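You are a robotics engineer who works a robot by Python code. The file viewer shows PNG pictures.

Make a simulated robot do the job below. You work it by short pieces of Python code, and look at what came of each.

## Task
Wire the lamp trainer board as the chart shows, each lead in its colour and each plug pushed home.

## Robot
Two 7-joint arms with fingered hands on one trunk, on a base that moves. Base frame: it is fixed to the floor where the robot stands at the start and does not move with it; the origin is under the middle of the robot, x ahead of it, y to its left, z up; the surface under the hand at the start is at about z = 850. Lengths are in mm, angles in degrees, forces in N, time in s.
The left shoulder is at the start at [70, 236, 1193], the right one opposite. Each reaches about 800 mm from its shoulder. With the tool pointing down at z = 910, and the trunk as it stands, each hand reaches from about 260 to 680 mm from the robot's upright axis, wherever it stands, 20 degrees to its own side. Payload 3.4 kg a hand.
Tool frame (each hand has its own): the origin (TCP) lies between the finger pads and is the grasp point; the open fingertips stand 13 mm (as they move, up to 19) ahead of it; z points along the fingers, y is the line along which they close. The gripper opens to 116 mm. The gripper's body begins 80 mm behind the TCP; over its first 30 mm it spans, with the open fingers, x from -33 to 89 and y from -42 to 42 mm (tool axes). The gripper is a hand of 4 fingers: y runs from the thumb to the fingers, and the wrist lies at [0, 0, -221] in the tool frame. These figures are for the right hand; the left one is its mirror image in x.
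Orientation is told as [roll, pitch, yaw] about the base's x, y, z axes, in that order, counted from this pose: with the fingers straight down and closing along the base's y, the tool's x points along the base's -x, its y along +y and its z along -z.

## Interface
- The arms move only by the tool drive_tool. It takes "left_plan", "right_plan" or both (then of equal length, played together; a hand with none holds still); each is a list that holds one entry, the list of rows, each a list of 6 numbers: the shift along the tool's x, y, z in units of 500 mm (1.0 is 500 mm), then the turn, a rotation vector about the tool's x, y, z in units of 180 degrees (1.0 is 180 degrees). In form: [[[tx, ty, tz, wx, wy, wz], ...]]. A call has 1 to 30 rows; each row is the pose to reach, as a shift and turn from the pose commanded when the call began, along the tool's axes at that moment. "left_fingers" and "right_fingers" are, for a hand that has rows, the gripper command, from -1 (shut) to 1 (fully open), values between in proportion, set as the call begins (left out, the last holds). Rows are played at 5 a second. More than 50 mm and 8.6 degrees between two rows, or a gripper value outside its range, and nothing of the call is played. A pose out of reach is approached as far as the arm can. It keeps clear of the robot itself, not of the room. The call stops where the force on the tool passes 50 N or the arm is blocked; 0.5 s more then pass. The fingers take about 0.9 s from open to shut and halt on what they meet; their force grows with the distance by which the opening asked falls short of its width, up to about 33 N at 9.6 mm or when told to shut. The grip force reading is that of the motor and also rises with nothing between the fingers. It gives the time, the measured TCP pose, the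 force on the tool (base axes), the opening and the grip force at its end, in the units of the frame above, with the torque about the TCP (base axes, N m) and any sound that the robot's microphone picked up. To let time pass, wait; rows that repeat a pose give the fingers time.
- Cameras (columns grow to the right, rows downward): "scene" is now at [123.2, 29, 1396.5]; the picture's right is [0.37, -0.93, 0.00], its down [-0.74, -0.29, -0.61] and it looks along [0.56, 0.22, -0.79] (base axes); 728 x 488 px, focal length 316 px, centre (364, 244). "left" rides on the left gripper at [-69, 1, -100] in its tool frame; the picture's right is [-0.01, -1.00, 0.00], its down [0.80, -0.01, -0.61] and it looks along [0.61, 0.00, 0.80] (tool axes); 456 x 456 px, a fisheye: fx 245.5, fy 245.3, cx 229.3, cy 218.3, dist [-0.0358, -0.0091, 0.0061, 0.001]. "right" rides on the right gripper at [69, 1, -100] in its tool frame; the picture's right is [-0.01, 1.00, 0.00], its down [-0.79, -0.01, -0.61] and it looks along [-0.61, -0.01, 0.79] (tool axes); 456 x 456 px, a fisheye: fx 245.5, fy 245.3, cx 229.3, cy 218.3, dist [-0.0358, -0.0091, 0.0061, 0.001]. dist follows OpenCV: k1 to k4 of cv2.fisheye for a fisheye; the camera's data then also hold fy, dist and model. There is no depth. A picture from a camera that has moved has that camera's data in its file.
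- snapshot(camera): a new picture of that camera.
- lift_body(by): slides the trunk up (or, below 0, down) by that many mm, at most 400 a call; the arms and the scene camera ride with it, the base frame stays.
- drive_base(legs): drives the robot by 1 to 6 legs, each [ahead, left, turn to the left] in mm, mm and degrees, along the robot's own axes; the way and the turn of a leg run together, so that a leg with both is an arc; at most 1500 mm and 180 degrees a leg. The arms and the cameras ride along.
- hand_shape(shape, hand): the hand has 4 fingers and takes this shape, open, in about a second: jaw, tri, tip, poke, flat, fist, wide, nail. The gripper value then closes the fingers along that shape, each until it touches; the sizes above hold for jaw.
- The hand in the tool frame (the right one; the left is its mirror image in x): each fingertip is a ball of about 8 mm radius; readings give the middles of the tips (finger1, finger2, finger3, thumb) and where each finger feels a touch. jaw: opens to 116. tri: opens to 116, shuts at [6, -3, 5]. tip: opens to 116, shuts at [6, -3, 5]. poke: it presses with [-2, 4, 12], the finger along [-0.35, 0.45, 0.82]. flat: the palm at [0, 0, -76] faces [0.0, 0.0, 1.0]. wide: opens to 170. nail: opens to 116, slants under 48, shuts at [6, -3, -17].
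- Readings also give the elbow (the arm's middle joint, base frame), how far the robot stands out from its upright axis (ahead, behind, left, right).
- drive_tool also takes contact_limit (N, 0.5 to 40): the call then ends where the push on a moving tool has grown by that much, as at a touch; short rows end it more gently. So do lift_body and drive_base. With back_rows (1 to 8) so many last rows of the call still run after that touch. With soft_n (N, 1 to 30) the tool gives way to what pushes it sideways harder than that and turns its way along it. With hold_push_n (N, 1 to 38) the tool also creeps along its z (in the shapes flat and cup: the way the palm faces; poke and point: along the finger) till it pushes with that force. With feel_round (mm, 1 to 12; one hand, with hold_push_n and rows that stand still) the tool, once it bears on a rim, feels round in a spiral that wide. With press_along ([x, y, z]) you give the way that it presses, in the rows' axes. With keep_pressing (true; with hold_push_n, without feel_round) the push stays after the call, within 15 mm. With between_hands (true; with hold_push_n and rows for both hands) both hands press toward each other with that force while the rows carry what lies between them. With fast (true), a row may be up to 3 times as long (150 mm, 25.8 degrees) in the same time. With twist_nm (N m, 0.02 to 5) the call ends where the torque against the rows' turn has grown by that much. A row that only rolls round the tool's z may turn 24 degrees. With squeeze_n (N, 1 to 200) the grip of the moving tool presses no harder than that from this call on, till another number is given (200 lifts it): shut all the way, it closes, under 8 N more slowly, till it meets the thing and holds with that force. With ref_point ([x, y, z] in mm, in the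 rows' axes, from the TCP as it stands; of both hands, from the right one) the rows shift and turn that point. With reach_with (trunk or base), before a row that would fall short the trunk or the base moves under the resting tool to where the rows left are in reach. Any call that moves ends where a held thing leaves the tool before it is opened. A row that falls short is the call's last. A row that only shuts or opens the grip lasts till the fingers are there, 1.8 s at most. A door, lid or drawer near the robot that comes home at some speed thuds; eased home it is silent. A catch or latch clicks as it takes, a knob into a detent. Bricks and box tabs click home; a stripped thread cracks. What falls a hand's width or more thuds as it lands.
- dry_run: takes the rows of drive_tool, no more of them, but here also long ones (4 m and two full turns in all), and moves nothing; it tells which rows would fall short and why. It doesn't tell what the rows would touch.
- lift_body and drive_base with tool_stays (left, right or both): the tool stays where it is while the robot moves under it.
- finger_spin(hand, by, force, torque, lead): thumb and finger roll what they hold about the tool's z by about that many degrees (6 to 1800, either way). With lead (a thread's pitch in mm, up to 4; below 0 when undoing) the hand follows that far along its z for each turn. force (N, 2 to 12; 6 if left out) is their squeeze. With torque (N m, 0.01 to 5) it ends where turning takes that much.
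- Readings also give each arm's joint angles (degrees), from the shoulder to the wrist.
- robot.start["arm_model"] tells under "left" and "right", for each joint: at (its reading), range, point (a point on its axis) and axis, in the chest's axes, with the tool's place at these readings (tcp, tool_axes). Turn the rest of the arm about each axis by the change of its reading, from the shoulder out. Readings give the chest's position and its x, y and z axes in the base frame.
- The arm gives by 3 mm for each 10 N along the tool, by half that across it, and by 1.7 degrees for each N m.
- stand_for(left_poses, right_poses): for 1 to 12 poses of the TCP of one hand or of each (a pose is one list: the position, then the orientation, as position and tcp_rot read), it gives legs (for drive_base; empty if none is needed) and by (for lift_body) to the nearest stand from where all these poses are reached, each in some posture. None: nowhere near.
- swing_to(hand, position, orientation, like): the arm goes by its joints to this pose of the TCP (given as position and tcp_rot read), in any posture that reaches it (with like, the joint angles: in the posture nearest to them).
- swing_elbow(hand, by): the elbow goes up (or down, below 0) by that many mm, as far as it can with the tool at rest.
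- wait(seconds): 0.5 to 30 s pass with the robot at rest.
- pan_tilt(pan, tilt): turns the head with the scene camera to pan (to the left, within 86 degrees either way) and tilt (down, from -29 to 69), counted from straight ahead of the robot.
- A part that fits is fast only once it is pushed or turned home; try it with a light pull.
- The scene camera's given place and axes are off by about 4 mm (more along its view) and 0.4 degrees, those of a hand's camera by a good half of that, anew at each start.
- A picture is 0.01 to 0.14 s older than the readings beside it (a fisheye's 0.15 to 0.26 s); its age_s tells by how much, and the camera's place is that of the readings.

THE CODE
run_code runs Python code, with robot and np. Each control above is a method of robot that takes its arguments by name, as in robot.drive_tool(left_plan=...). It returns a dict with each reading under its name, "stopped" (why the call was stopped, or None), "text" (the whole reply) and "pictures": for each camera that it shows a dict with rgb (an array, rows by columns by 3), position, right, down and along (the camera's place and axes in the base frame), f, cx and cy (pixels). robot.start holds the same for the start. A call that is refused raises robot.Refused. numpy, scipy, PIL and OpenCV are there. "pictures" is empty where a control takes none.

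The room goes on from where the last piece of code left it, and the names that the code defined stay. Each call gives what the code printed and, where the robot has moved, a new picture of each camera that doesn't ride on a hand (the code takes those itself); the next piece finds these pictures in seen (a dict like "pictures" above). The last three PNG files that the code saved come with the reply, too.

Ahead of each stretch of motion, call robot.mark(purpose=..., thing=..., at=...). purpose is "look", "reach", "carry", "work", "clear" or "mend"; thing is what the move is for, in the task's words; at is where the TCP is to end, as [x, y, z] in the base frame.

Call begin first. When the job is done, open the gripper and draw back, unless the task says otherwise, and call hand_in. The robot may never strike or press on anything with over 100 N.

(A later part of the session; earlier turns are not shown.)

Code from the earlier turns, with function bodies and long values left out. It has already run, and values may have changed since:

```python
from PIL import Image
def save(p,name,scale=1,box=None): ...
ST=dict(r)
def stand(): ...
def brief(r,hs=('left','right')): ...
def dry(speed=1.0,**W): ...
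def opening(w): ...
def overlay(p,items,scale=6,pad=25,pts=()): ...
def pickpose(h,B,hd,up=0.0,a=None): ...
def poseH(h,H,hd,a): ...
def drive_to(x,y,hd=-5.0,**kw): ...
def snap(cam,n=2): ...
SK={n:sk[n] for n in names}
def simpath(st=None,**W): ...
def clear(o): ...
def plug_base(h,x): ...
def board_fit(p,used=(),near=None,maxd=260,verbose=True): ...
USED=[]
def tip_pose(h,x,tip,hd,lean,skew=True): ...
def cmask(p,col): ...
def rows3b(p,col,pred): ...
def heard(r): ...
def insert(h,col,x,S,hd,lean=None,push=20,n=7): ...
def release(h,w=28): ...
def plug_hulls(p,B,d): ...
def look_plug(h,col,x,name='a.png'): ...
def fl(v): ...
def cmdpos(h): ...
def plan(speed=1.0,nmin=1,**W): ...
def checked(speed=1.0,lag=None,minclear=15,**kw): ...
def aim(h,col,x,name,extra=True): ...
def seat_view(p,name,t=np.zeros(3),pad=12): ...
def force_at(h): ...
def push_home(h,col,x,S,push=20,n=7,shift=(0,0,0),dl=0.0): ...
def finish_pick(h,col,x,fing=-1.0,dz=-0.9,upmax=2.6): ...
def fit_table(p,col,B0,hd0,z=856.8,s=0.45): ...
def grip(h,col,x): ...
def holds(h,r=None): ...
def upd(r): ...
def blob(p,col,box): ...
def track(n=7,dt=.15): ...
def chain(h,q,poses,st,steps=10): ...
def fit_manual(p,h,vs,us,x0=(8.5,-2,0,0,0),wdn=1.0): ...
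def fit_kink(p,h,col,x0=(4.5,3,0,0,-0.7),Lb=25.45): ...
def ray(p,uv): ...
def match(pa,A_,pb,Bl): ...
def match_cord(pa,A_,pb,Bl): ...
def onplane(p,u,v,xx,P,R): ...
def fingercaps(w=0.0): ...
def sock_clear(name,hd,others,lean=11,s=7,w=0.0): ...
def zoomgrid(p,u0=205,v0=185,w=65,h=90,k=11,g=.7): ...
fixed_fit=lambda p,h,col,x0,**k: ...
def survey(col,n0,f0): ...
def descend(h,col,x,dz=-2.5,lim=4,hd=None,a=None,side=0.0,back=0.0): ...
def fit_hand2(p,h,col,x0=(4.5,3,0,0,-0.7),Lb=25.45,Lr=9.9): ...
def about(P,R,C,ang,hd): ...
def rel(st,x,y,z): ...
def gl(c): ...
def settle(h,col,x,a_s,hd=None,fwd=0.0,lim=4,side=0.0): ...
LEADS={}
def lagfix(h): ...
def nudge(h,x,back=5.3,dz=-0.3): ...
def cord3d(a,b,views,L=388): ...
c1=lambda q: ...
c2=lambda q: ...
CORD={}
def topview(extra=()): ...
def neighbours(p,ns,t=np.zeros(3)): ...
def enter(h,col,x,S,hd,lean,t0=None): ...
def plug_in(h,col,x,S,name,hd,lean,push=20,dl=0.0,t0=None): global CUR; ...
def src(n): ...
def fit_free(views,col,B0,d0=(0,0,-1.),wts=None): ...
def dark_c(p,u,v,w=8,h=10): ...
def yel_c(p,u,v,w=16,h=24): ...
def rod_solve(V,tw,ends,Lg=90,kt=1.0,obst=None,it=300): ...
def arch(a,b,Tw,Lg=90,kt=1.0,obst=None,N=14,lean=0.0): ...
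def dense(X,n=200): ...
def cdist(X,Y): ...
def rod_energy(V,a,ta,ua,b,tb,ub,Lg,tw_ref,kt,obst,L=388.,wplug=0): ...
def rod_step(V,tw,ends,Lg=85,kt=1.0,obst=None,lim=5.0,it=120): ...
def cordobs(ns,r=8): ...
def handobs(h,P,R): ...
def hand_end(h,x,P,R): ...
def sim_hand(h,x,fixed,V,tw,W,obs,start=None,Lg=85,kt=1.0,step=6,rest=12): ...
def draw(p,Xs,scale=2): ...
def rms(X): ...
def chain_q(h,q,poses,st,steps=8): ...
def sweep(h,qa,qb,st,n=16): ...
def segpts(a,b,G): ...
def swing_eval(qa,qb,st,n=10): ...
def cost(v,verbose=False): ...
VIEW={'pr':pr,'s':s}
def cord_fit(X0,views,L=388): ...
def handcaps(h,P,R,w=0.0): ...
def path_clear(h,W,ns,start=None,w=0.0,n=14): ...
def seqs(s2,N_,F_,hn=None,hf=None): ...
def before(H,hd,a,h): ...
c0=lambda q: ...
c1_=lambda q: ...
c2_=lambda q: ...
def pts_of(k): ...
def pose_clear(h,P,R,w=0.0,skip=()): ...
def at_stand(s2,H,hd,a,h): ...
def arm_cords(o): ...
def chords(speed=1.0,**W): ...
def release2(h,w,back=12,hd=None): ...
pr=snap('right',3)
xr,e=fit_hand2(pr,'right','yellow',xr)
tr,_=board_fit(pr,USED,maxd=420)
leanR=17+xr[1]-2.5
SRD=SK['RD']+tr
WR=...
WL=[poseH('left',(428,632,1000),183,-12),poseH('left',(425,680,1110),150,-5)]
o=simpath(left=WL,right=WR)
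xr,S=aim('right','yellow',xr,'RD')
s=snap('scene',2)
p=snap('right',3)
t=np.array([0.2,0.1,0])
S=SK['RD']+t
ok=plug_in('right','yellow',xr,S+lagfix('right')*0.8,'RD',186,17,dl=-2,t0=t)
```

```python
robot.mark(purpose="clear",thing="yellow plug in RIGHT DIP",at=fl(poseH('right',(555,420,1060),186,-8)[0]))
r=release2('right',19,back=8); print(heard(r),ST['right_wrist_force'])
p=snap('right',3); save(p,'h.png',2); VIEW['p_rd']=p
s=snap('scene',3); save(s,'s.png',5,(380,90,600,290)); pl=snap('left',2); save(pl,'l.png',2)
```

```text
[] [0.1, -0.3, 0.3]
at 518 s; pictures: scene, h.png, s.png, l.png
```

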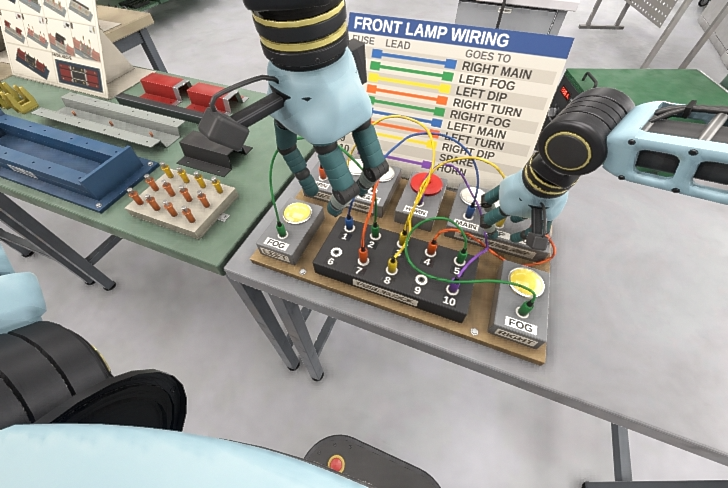

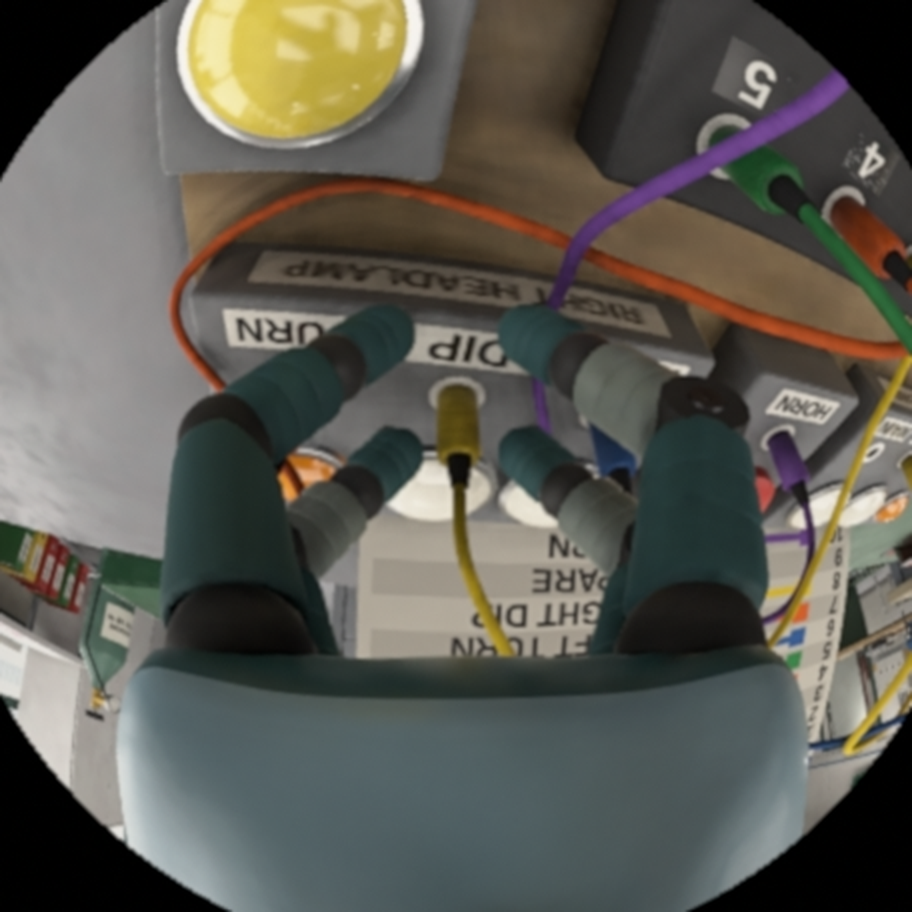

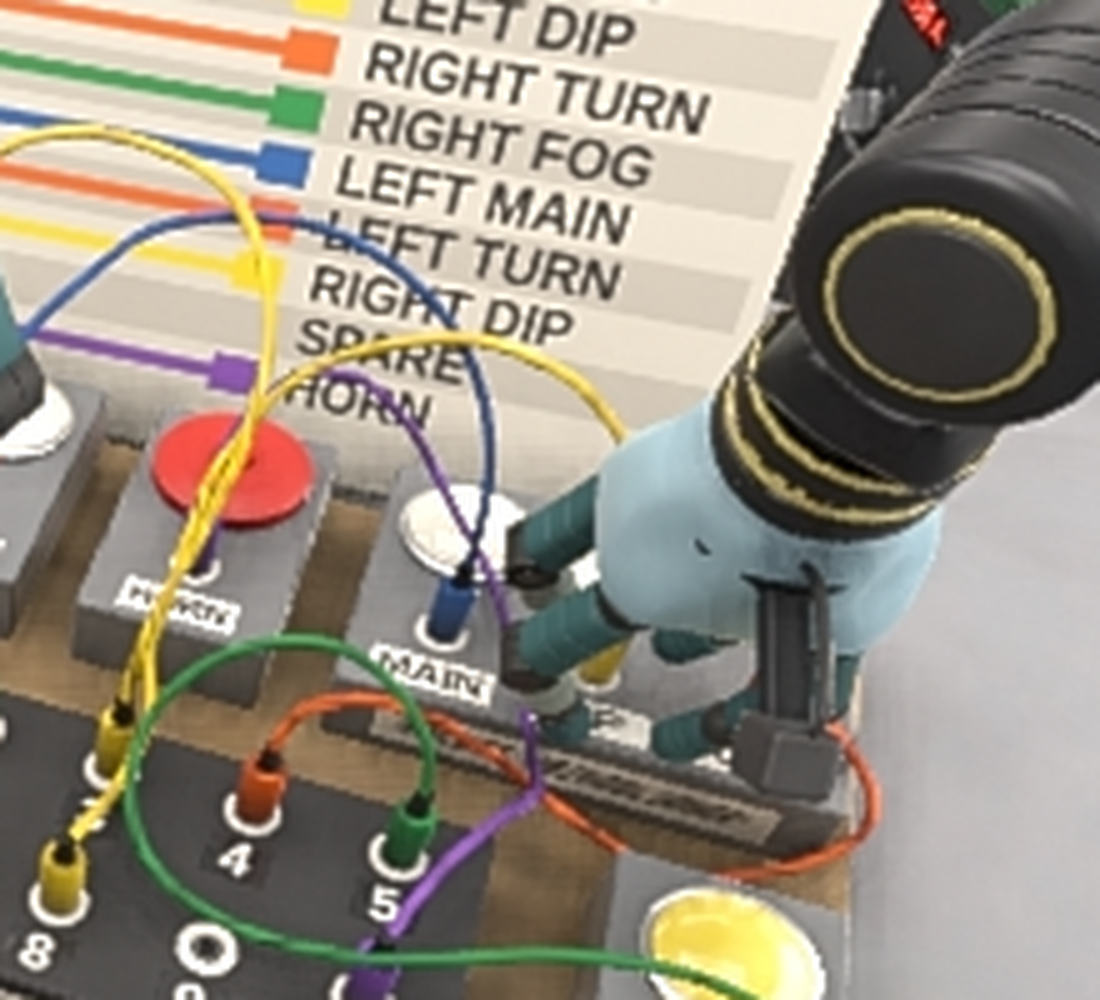

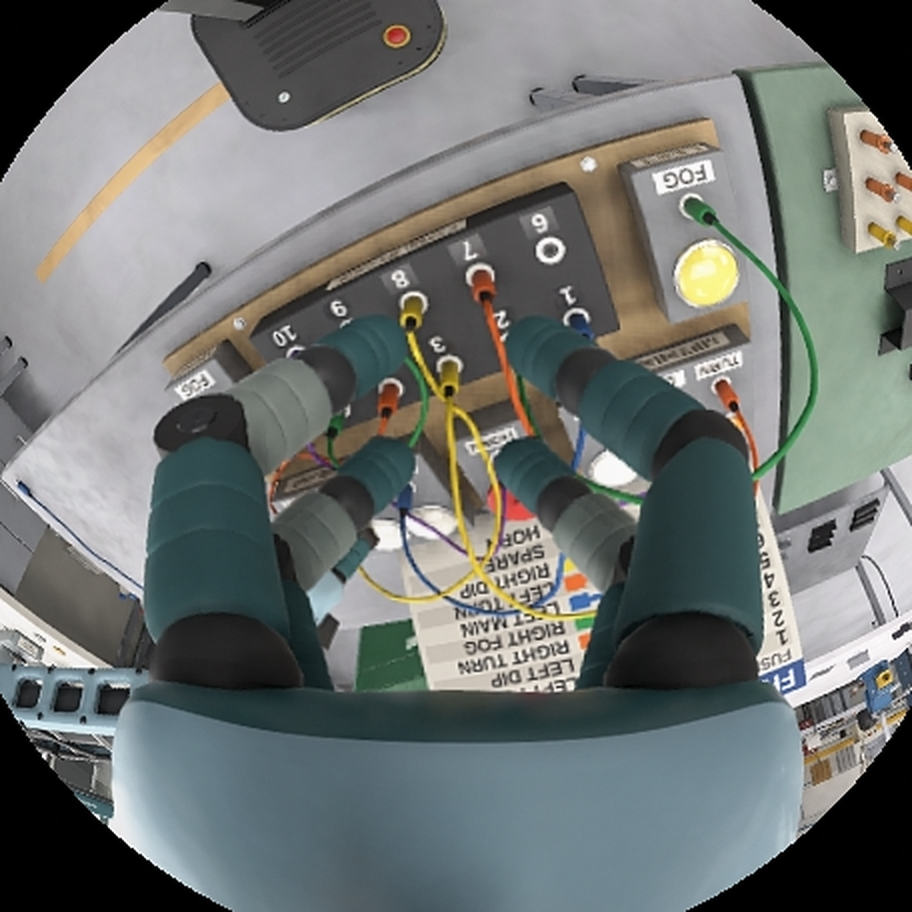

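```python
LEADS['B2']=(np.array([375.0,-113.5,176.3]),np.array([780.4,-150.0,-5.2]))
N_,F_=LEADS['B2']; st=stand(); qr0=np.array(ST['right_joint angles'],float); ql0=np.array(ST['left_joint angles'],float)
def seqs(s2,N_,F_,hn,hf):
    r1=chain_q('right',qr0,[poseH('right',rel(s2,480,-150,1080),hn+5,10),poseH('right',(N_[0]+20,N_[1]-10,980),hn,40),pickpose('right',N_,hn,24),pickpose('right',N_,hn,0)],s2)
    r2=chain_q('right',r1[0],[poseH('right',(N_[0]+65,N_[1]-45,928),180,-5)],s2)
    l1=chain_q('left',ql0,[poseH('left',rel(s2,480,150,1110),90,10),poseH('left',rel(s2,540,100,1080),45,30),poseH('left',(F_[0]-40,F_[1]+60,1010),10,60),pickpose('left',F_,hf,24),pickpose('left',F_,hf,0)],s2)
    return r1,r2,l1
for s2 in ((90,-70,-4,1135),(60,-70,-4,1135),(90,-20,-4,1135),(60,-20,-4,1135),(90,20,-4,1135),(60,30,-4,1135),(90,60,-10,1135)):
    print(s2)
    for a in seqs(s2,N_,F_,176,-5): print('   ',np.round(a[0]),'max err %.1f min margin %.0f end err %.1f'%a[1:])
```

```text
(90, -70, -4, 1135)
    [  67.   11.  -92.   69.  135. -113.  -24.] max err 0.0 min margin 2 end err 0.0
    [100.  35. -96. 130.  92. -85.   1.] max err 0.0 min margin 7 end err 0.0
    [  82.   -3. -119.   60.   11.  -57. -156.] max err 0.0 min margin 6 end err 0.0
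(60, -70, -4, 1135)
    [  73.    6. -102.   57.  142. -115.  -33.] max err 0.0 min margin 0 end err 0.0
    [101.  34. -97. 124.  92. -84.  -5.] max err 0.0 min margin 5 end err 0.0
    [  79.   -7. -118.   47.   11.  -50. -159.] max err 0.0 min margin 2 end err 0.0
(90, -20, -4, 1135)
    [  69.   20.  -96.   75.  136. -113.  -28.] max err 0.0 min margin 2 end err 0.0
    [100.  47. -95. 135.  91. -86.  -6.] max err 0.0 min margin 6 end err 0.0
    [  77.  -14. -115.   43.   11.  -54. -162.] max err 0.0 min margin 3 end err 0.0
(60, -20, -4, 1135)
    [  76.   14. -105.   64.  142. -115.  -36.] max err 0.0 min margin 0 end err 0.0
    [101.  45. -97. 128.  91. -85. -11.] max err 0.0 min margin 5 end err 0.0
    [  68.  -23.  -95.   18.   -5.  -41. -172.] max err 0.6 min margin 0 end err 0.6
(90, 20, -4, 1135)
    [  72.   26.  -99.   78.  137. -114.  -32.] max err 0.0 min margin 1 end err 0.0
    [ 99.  57. -95. 138.  90. -87. -13.] max err 0.0 min margin 6 end err 0.0
    [  67.  -22.  -96.   27.   -4.  -49. -172.] max err 23.6 min margin 0 end err 22.7
(60, 30, -4, 1135)
    [  80.   21. -112.   69.  144. -115.  -42.] max err 0.0 min margin 0 end err 0.0
    [101.  56. -98. 132.  91. -85. -19.] max err 0.0 min margin 5 end err 0.0
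    [  74.  -23. -111.   27.   15.  -44. -172.] max err 32.6 min margin 0 end err 32.6
(90, 60, -10, 1135)
    [  82.   19. -115.   72.  143. -115.  -44.] max err 0.0 min margin 0 end err 0.0
    [102.  57. -98. 133.  91. -85. -23.] max err 0.0 min margin 5 end err 0.0
    [  68.  -22.  -99.   23.   -0.  -50. -170.] max err 17.3 min margin 0 end err 17.3
at 518 s; pictures: none, as the robot has not moved
```

```python
tgt=(78,-58,-4.5,st[3])
WR=[poseH('right',(578,448,1000),186,-12),poseH('right',(520,440,1055),184,0),at_stand(tgt,(440,-135,1045),178,30,'right')]
WL=[poseH('left',(490,700,1150),105,5),at_stand(tgt,(610,75,1155),55,25,'left')]
print(np.round(WR[-1][0]),np.round(WL[-1][0]))
o=simpath(left=WL,right=WR); clear(o); dry(left=WL,right=WR)
_=path_clear('right',WR,['b1','o4','g5','p10'],w=6,n=12); _=path_clear('left',WL,['g2','y3','o7'],w=7,n=12)
```

```text
[ 393.  496. 1059.] [ 587.  716. 1167.]
left max err 0.0 min margin 2 end q [ 129.   25. -105.   78.  100. -108. -165.] elbow [ 350.  873. 1296.]
right max err 0.0 min margin 10 end q [ 109.   22.  -94.   90.  136. -105.  -20.] elbow [ 340.  235. 1222.]
clearance [171. 175. 177. 177. 173. 169. 166. 159. 149. 138. 126. 114. 104.  98.]
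14 every row is in reach
left fingertips at the last pose, as now bent (base frame): [[582.0, 739.0, 1172.0], [562.0, 711.0, 1156.0], [593.0, 689.0, 1156.0], [614.0, 716.0, 1171.0]]
right fingertips at the last pose, as now bent (base frame): [[375.0, 512.0, 1061.0], [408.0, 511.0, 1042.0], [407.0, 475.0, 1043.0], [374.0, 477.0, 1062.0]]
b1 [13, 20, 33, 50, 70, 92, 105, 115, 125, 133, 139, 138]
o4 [11, 22, 40, 65, 89, 104, 105, 107, 112, 117, 125, 134]
g5 [33, 41, 57, 78, 95, 100, 97, 97, 90, 88, 88, 92]
p10 [5, 33, 59, 83, 105, 123, 121, 117, 113, 110, 109, 109]
g2 [82, 75, 70, 67, 67, 66, 67, 72, 72, 72, 74, 80]
y3 [144, 137, 130, 123, 115, 106, 97, 88, 80, 73, 67, 63]
o7 [125, 127, 129, 129, 126, 121, 115, 109, 104, 100, 96, 93]
at 518 s; pictures: scene
```

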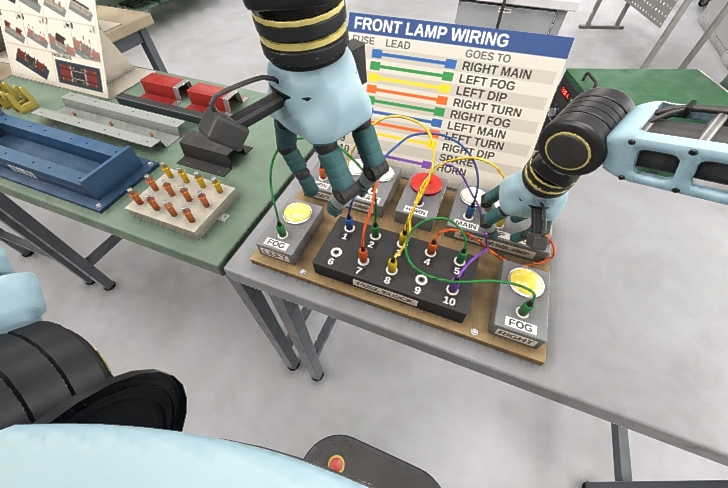

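```python
WL=[poseH('left',(490,700,1150),110,5),at_stand(tgt,(605,80,1158),64,25,'left')]
r=checked(left=WL,right=WR,rf=opening(22),speed=0.65,lag={'left':1}); print(heard(r))
s=snap('scene',3); VIEW['s_y8']=s; save(s,'s.png',4,(260,90,580,360)); pr=snap('right',2); pl=snap('left',2); VIEW['pl_y8']=pl; VIEW['pr_y8']=pr
save(pl,'l.png',2)
```

```text
left [580.5, 719.0, 1171.1] [0.1, -25.1, 63.3] F [0.7, 0.0, -0.5] w 21.8 g 0.0 q [135.0, 21.0, -113.0, 75.0, 107.0, -108.0, -159.0]
right [392.9, 493.9, 1056.9] [-0.1, 30.0, -2.3] F [0.3, 0.2, 1.4] w 20.8 g 0.0 q [119.0, 21.0, -105.0, 91.0, 144.0, -100.0, -26.0]
t 522.3 stopped None chest [49.6, 573.6, 1134.5] ["left joints allow a turn about the tool's z of: [10.0, -340.0]", "right joints allow a turn about the tool's z of: [210.0, -160.0]"]
[]
at 522 s; pictures: scene, s.png, l.png
```

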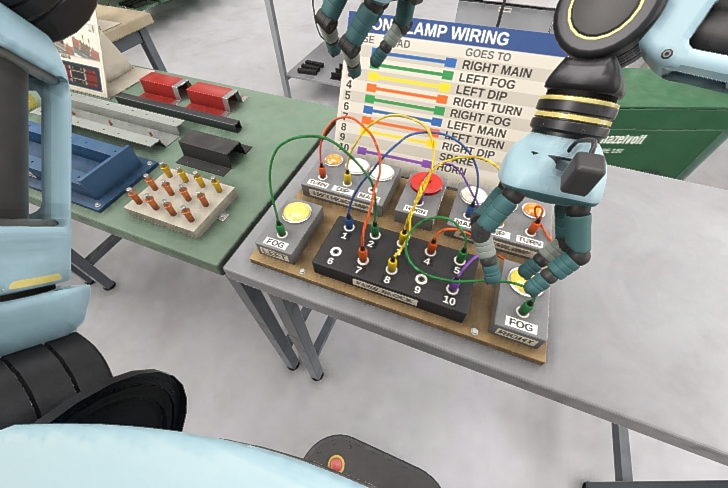

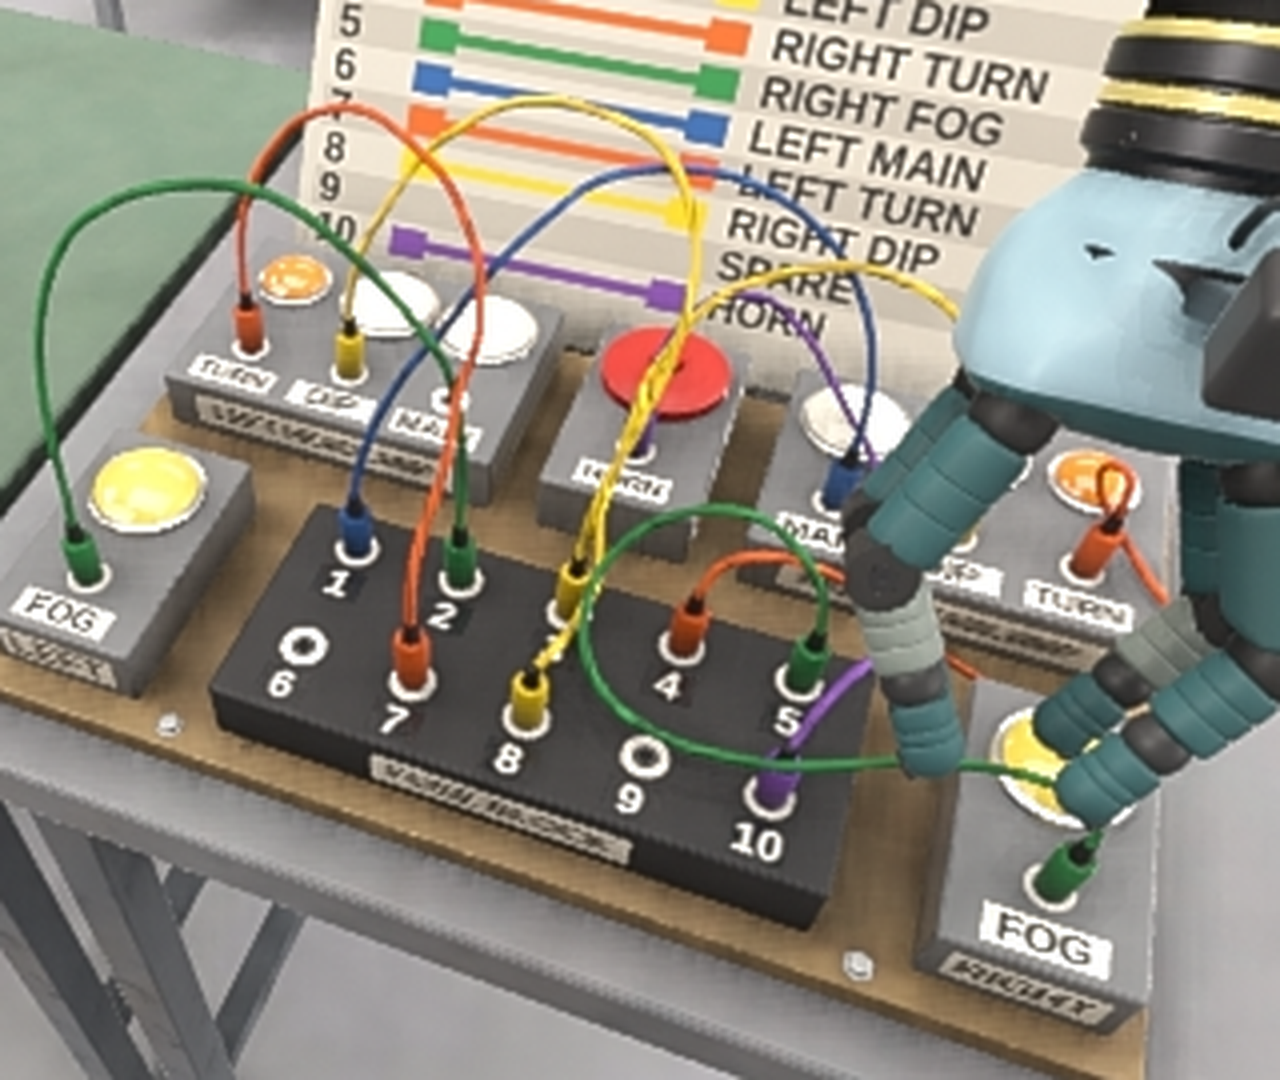

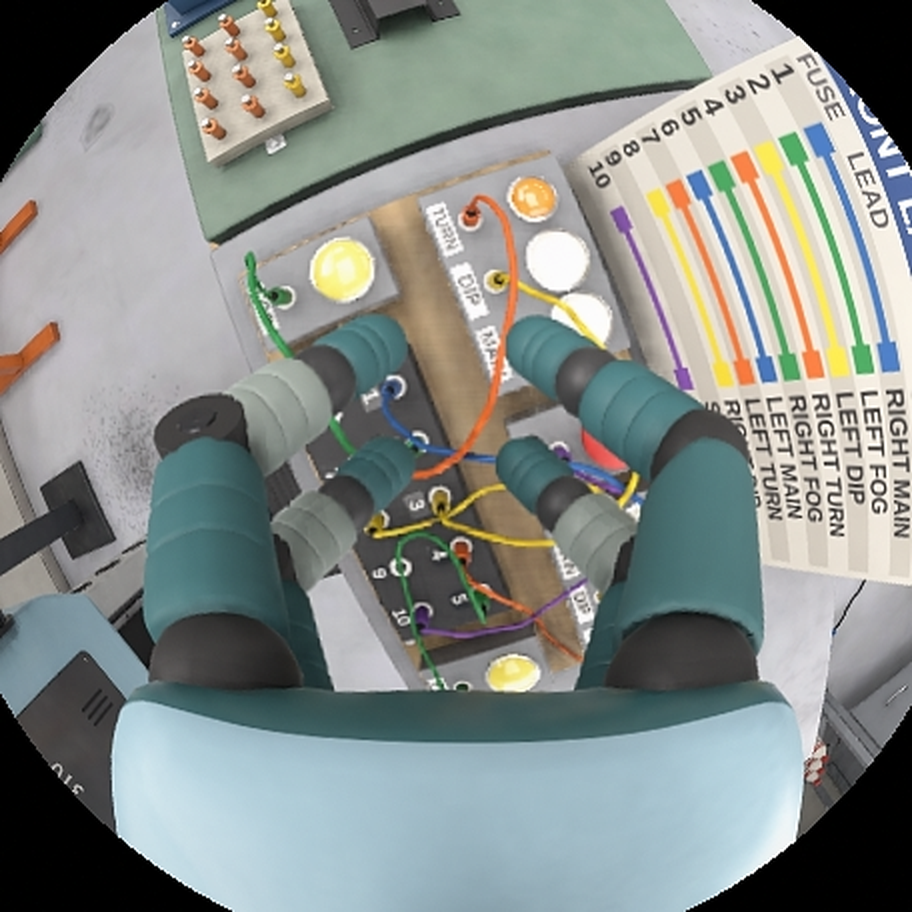

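```python
robot.mark(purpose="reach",thing="blue lead on the table (for fuse 6 to LEFT MAIN)",at=fl(pickpose('right',N_,176,0)[0]))
r=drive_to(*tgt[:3]); brief(r)
xn,xf=survey('blue',N_,F_)
s=snap('scene',3); VIEW['s_side4']=s; save(s,'s.png',2)
```

```text
stand [  78.5  -49.3   -4.7 1134.6] None
left [611.8, 98.3, 1171.4] [0.1, -25.1, 63.6] F [-0.9, 0.9, 0.3] w 21.8 g 0.1 q [135.0, 21.0, -112.0, 75.0, 107.0, -108.0, -159.0]
right [425.2, -127.7, 1056.3] [-0.2, 29.9, -2.2] F [0.0, 0.9, 0.4] w 20.8 g 0.0 q [119.0, 21.0, -105.0, 90.0, 144.0, -100.0, -26.0]
t 526.1 stopped None chest [84.0, -49.3, 1134.6] []
[ 373.92 -114.2   175.45] 0.06 [ 779.51 -149.52   -4.54] 0.12
at 526 s; pictures: scene, a.png, b.png, s.png
```

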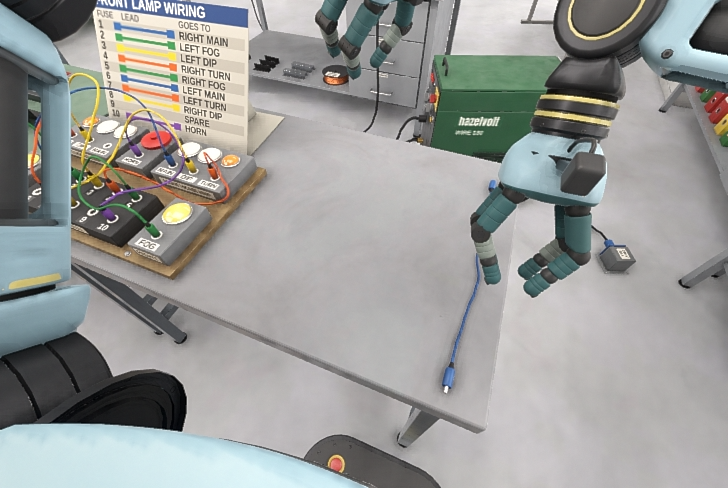

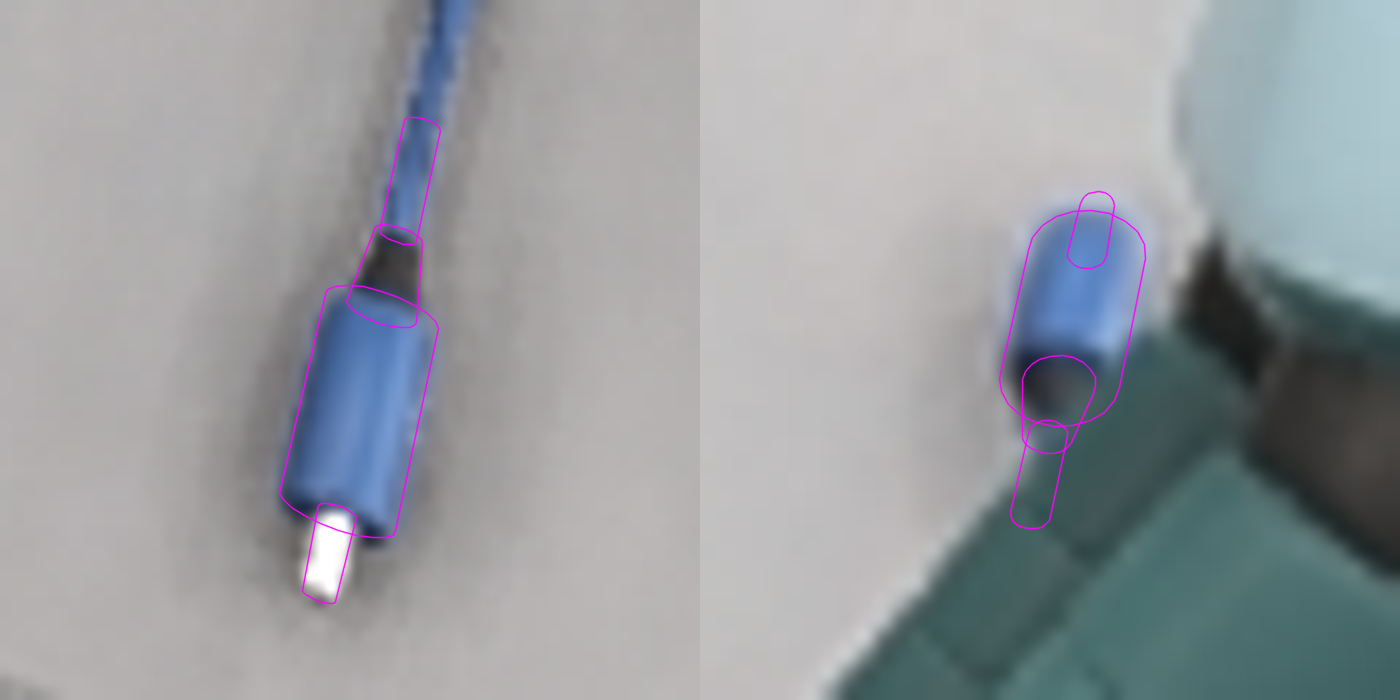

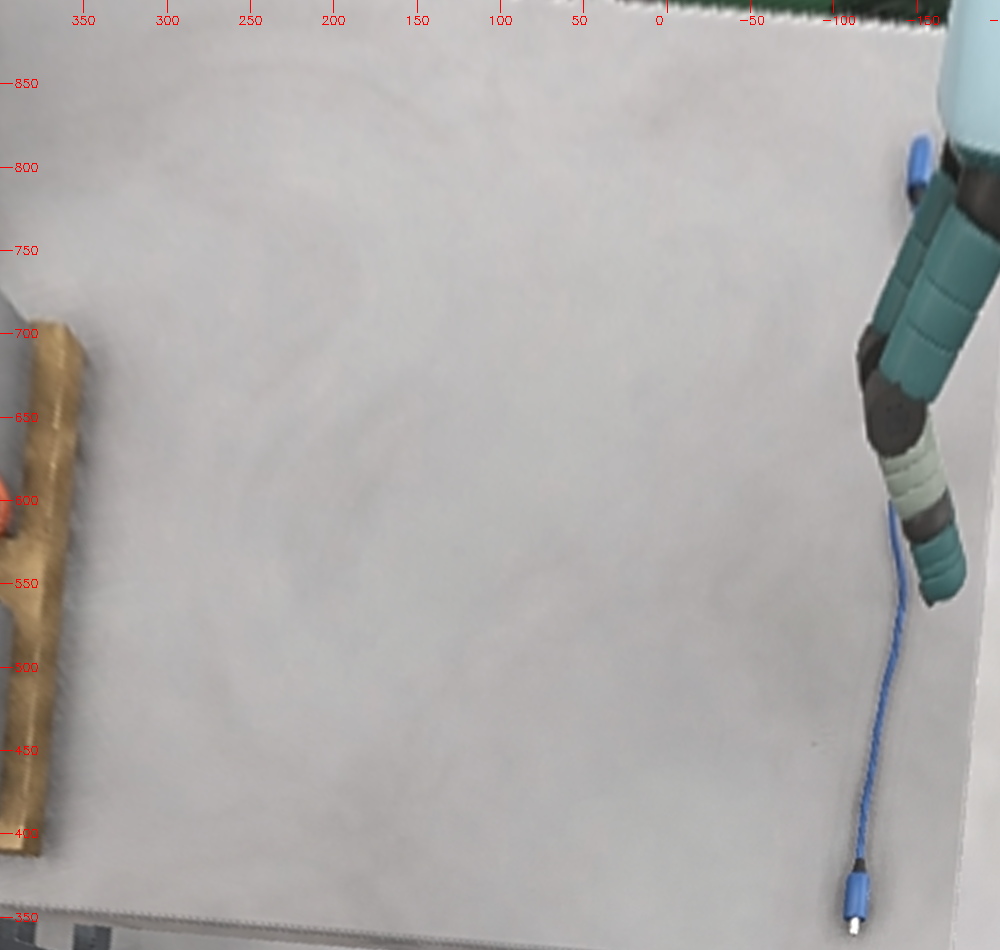

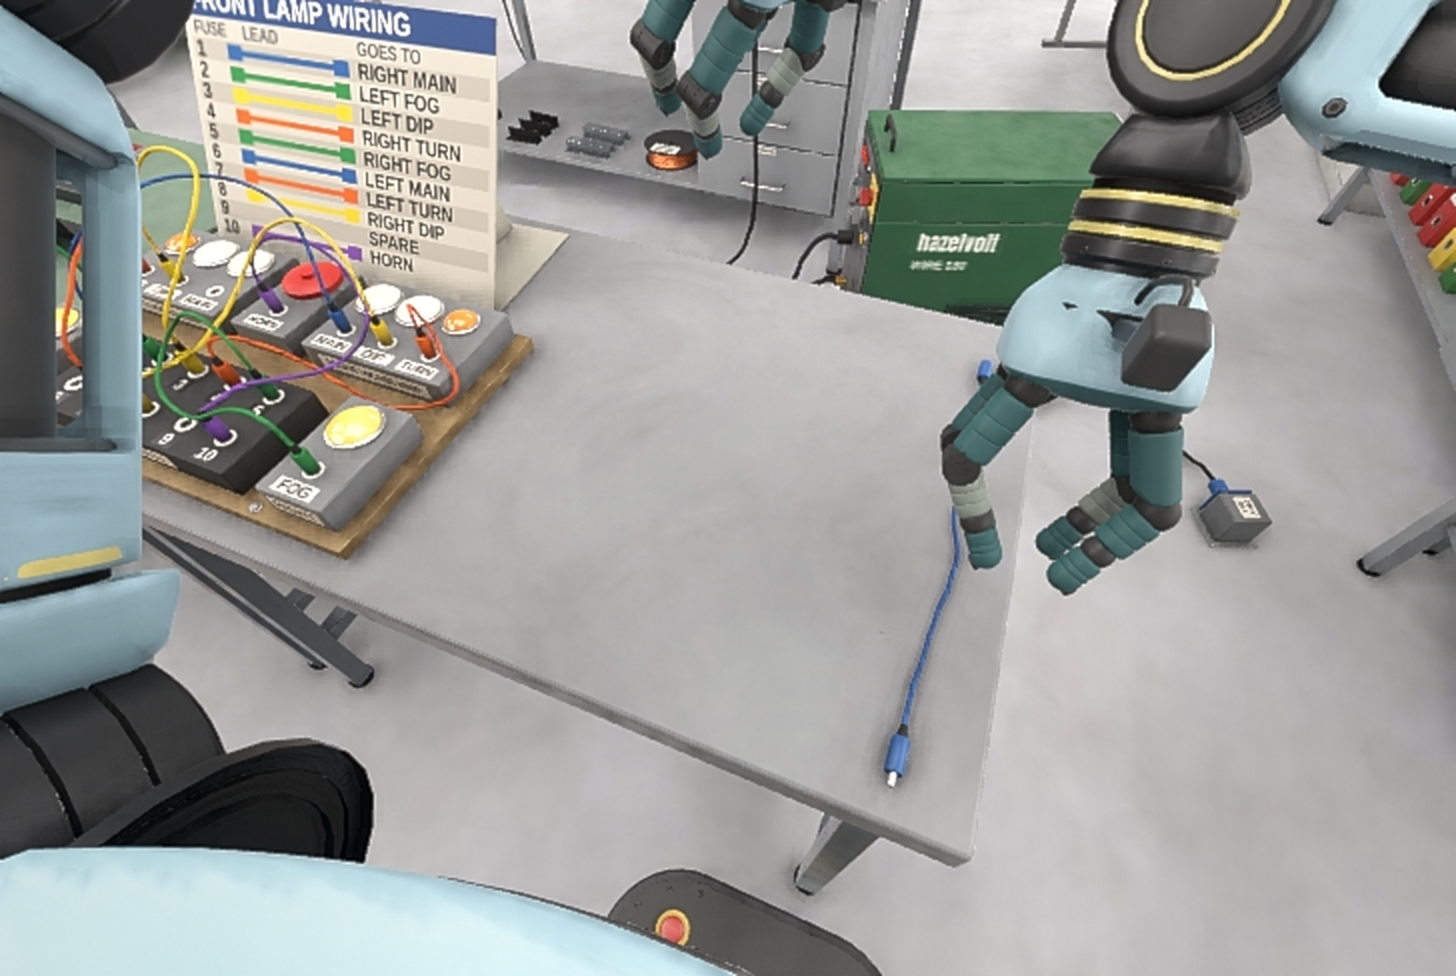

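```python
sA=VIEW['s_y8']; sB=VIEW['s_side4']; pC=VIEW['pl_y8']
save(sB,'s.png',7,(20,50,230,220))
```

```text
at 526 s; pictures: s.png
```

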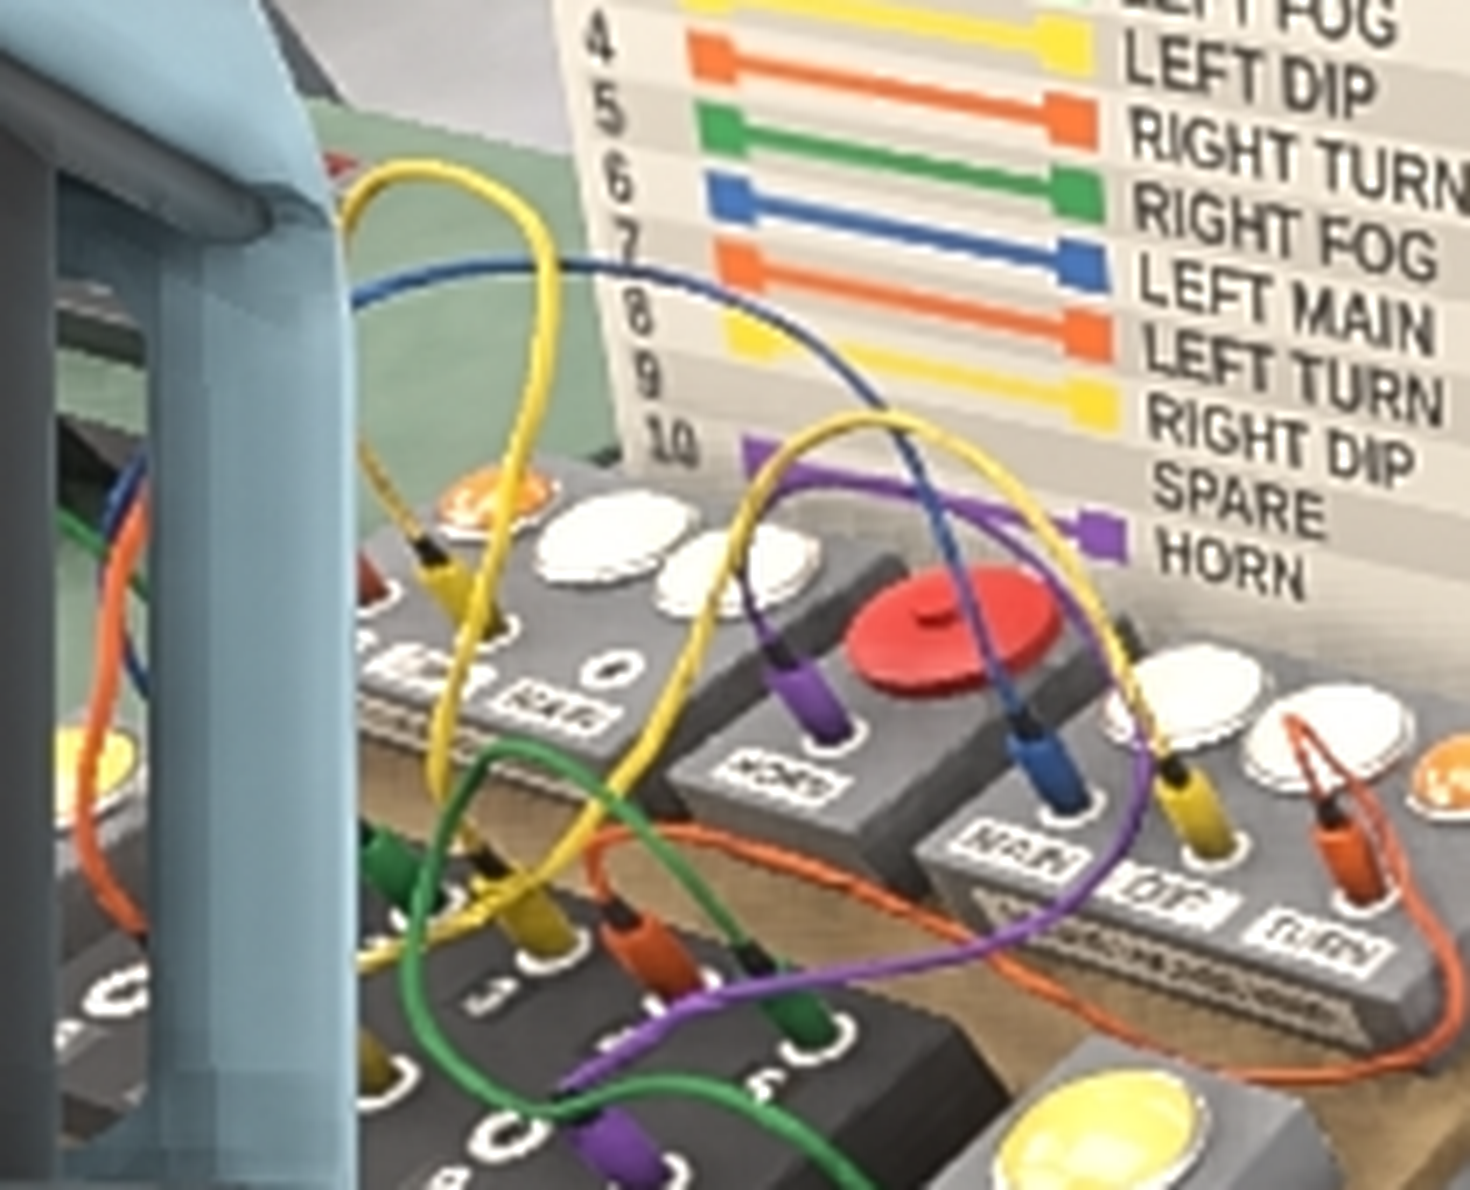

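```python
cA=lambda q:(np.array(q,float)+.5)/4-.5+[260,90]
cB=lambda q:(np.array(q,float)+.5)/7-.5+[20,50]
cC=lambda q:(np.array(q,float)+.5)/2-.5
V_={'y3':[(sA,cA([(582,555),(600,500),(640,430),(678,350),(695,280),(692,200),(660,145),(610,112),(550,102),(490,116),(435,150),(385,210),(355,270),(348,320)])),
 (sB,cB([(470,845),(440,790),(445,720),(480,600),(520,450),(548,320),(540,230),(490,185),(420,168),(370,190),(348,225),(362,450),(415,530)])),(pC,cC([(505,282),(535,292),(565,315),(592,342),(634,480),(628,500),(500,487),(470,493),(445,513)]))],
'b1':[(sA,cA([(355,500),(365,450),(400,380),(450,315),(510,250),(580,190),(650,172),(720,173),(790,205),(840,255),(868,320),(870,390),(855,445)])),
 (sB,cB([(135,670),(115,560),(125,490),(360,300),(450,272),(560,266),(680,282),(790,325),(870,395),(925,490),(970,610),(1015,710)])),(pC,cC([(387,410),(397,433),(425,450),(470,458),(600,480),(640,498)]))],
'y8':[(sA,cA([(540,670),(575,625),(598,560),(605,500),(640,410),(690,320),(750,282),(830,267),(900,277),(950,312)])),
 (sB,cB([(360,960),(440,932),(540,880),(610,795),(680,690),(725,570),(770,475),(830,428),(890,417),(960,445),(1040,530),(1110,650),(1165,755)])),(pC,cC([(378,535),(410,527),(445,523),(490,538),(550,543)]))]}
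CORD['y8']=dense(np.array([SK['8']+[0,0,34],(500,615,945),(545,600,965),(590,575,1010),(615,520,1030),(615,475,1000),SK['RD']+[0,0,34]]),70)
for k,views in V_.items():
    X,e=cord_fit(CORD[k],views); X,e=cord_fit(X,views); CORD[k]=X; print(k,round(e,2),np.round(X[::7]).astype(int).tolist())
Image.fromarray(topview()).save('a.png')
Image.fromarray(np.hstack([draw(sA,list(CORD.values()),3)[280:1000,780:1600],draw(sB,list(CORD.values()),4)[200:920,80:900]])).save('b.png')
for hd in range(255,376,15):
    P,R=poseH('right',SK['LM']+[0,0,19.5],hd,-14); print(hd,pose_clear('right',P,R),pose_clear('right',P,R,6))
```

```text
y3 0.71 [[515, 623, 934], [535, 627, 958], [563, 629, 956], [562, 616, 974], [568, 600, 1010], [615, 606, 1037], [646, 636, 1052], [654, 684, 1048], [647, 726, 1021], [637, 751, 977]]
b1 0.19 [[523, 722, 934], [525, 713, 973], [535, 696, 1008], [560, 679, 1031], [594, 660, 1042], [625, 635, 1043], [647, 603, 1035], [650, 566, 1022], [638, 537, 999], [621, 522, 967]]
y8 0.92 [[457, 628, 934], [500, 615, 927], [540, 608, 940], [572, 590, 964], [601, 585, 977], [630, 598, 979], [646, 572, 995], [643, 531, 1006], [631, 496, 996], [617, 474, 967]]
255 [(-25, 'b1'), (-7, 'y3'), (-1, 'o7')] [(-25, 'b1'), (-7, 'y3'), (-1, 'o7')]
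270 [(-18, 'b1'), (-13, 'y3'), (1, 'y8')] [(-18, 'b1'), (-13, 'y3'), (1, 'y8')]
285 [(-26, 'y3'), (-8, 'b1'), (5, 'y8')] [(-26, 'y3'), (-8, 'b1'), (5, 'y8')]
300 [(-35, 'y3'), (1, 'b1'), (24, 'H')] [(-35, 'y3'), (1, 'b1'), (22, 'H')]
315 [(-25, 'y3'), (12, 'b1'), (26, 'H')] [(-25, 'y3'), (12, 'b1'), (22, 'H')]
330 [(-17, 'y3'), (21, 'b1'), (24, 'LD')] [(-17, 'y3'), (21, 'LD'), (21, 'b1')]
345 [(-13, 'y3'), (17, 'LD'), (32, 'b1')] [(-13, 'y3'), (15, 'LD'), (32, 'b1')]
360 [(-11, 'y3'), (13, 'LD'), (25, 'o7')] [(-11, 'y3'), (10, 'LD'), (25, 'o7')]
375 [(-16, 'y3'), (12, 'LD'), (16, 'o7')] [(-16, 'y3'), (11, 'LD'), (16, 'o7')]
at 526 s; pictures: a.png, b.png
```

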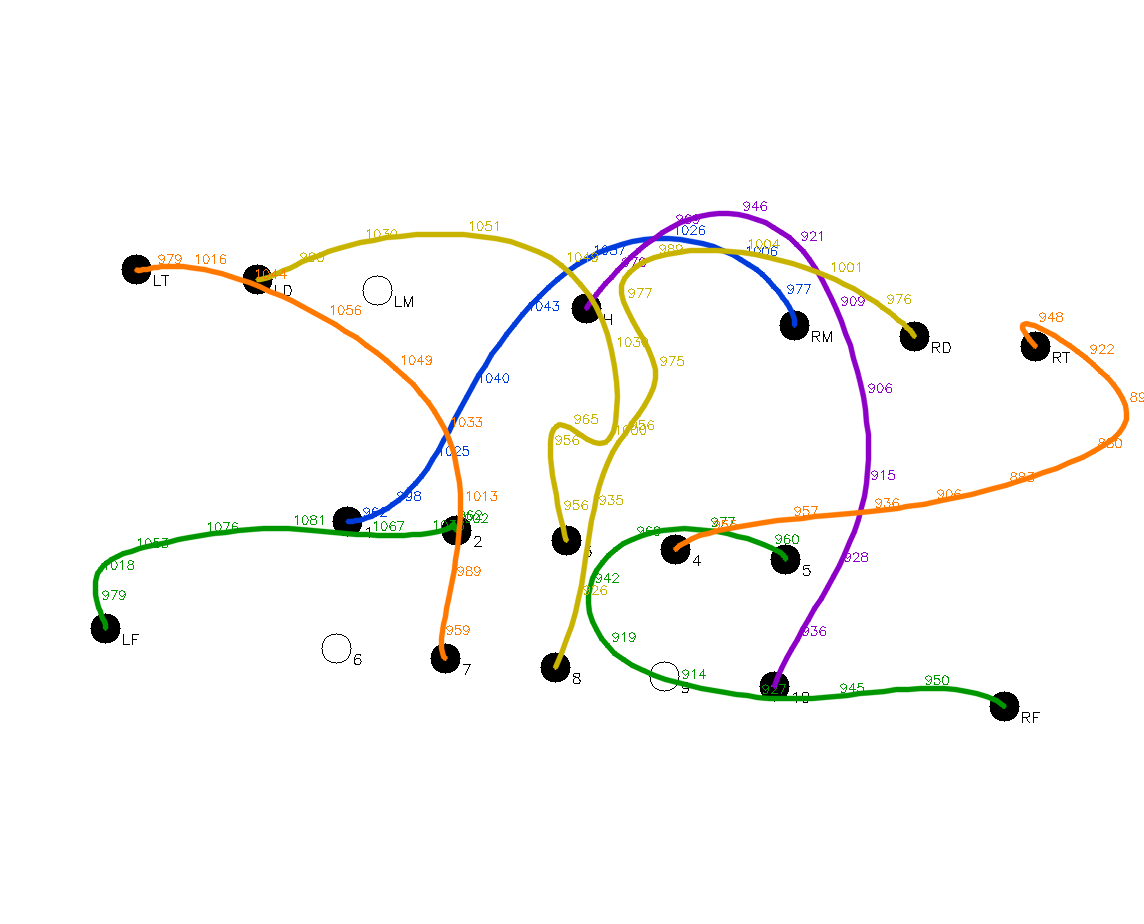

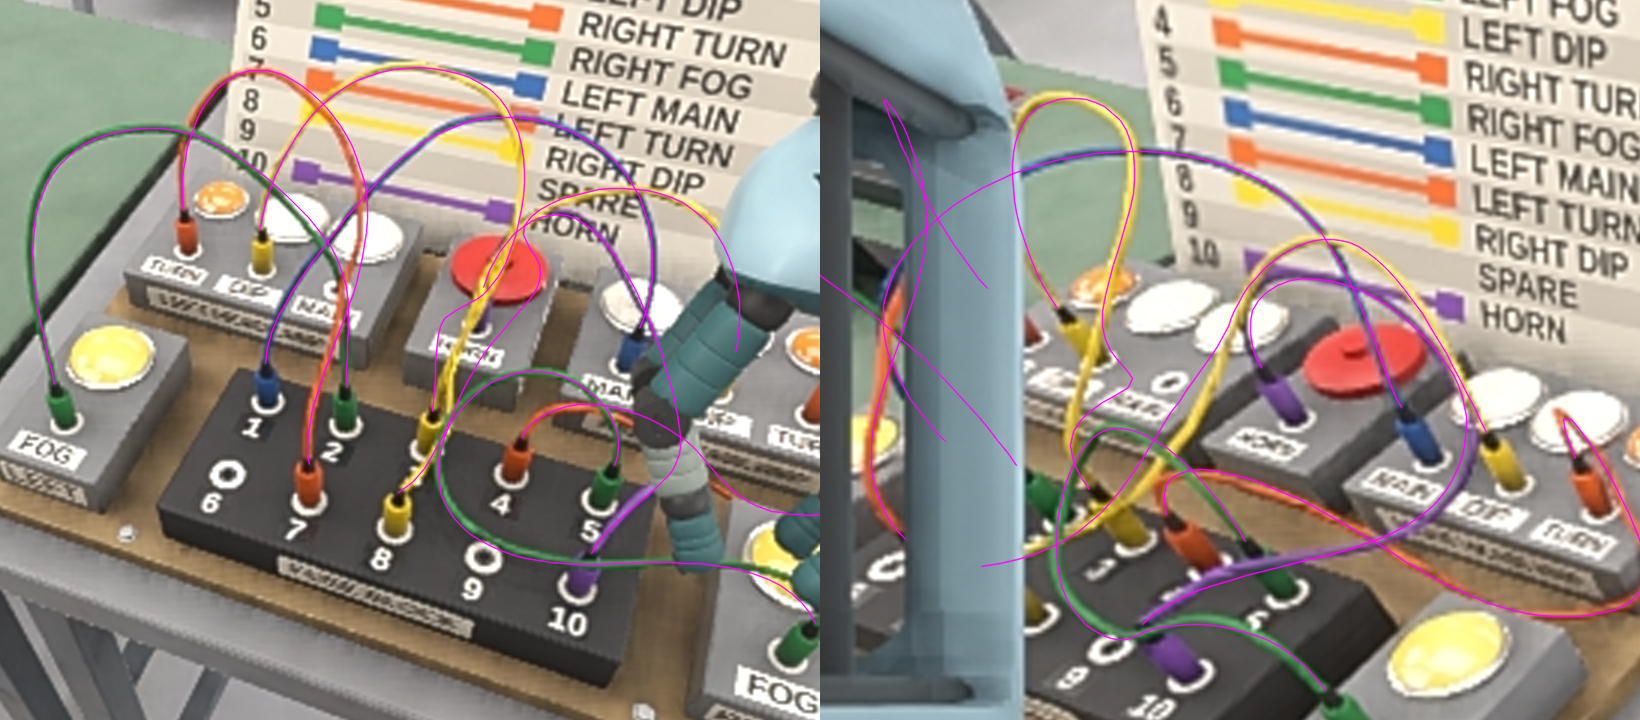

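```python
hn=176
WR=[poseH('right',(385,-117,945),177,58),pickpose('right',xn,hn,24)]
simpath(right=WR+[pickpose('right',xn,hn,-2)]); dry(right=WR+[pickpose('right',xn,hn,-3)])
r=checked(right=WR,rf=opening(28),speed=0.8)
xn2,e=look_plug('right','blue',xn)
```

```text
right max err 0.0 min margin 2 end q [  71.   12.  -99.   66.  139. -113.  -30.] elbow [ 386. -341. 1044.]
8 every row is in reach
right fingertips at the last pose, as now bent (base frame): [[359.0, -95.0, 891.0], [370.0, -95.0, 855.0], [368.0, -133.0, 855.0], [357.0, -133.0, 891.0]]
right [367.4, -115.2, 900.1] [0.5, 73.0, -3.4] F [-0.8, 1.3, -0.8] w 26.2 g 0.1 q [87.0, 11.0, -117.0, 72.0, 156.0, -107.0, -36.0]
t 528.4 stopped None chest [82.4, -48.8, 1129.5] ["right joints allow a turn about the tool's z of: [210.0, -140.0]"]
right [ 374.74 -113.44  174.88] 0.13 back 5.7 side 2.6 up 23.9 dyaw 1.2
at 528 s; pictures: scene, a.png
```

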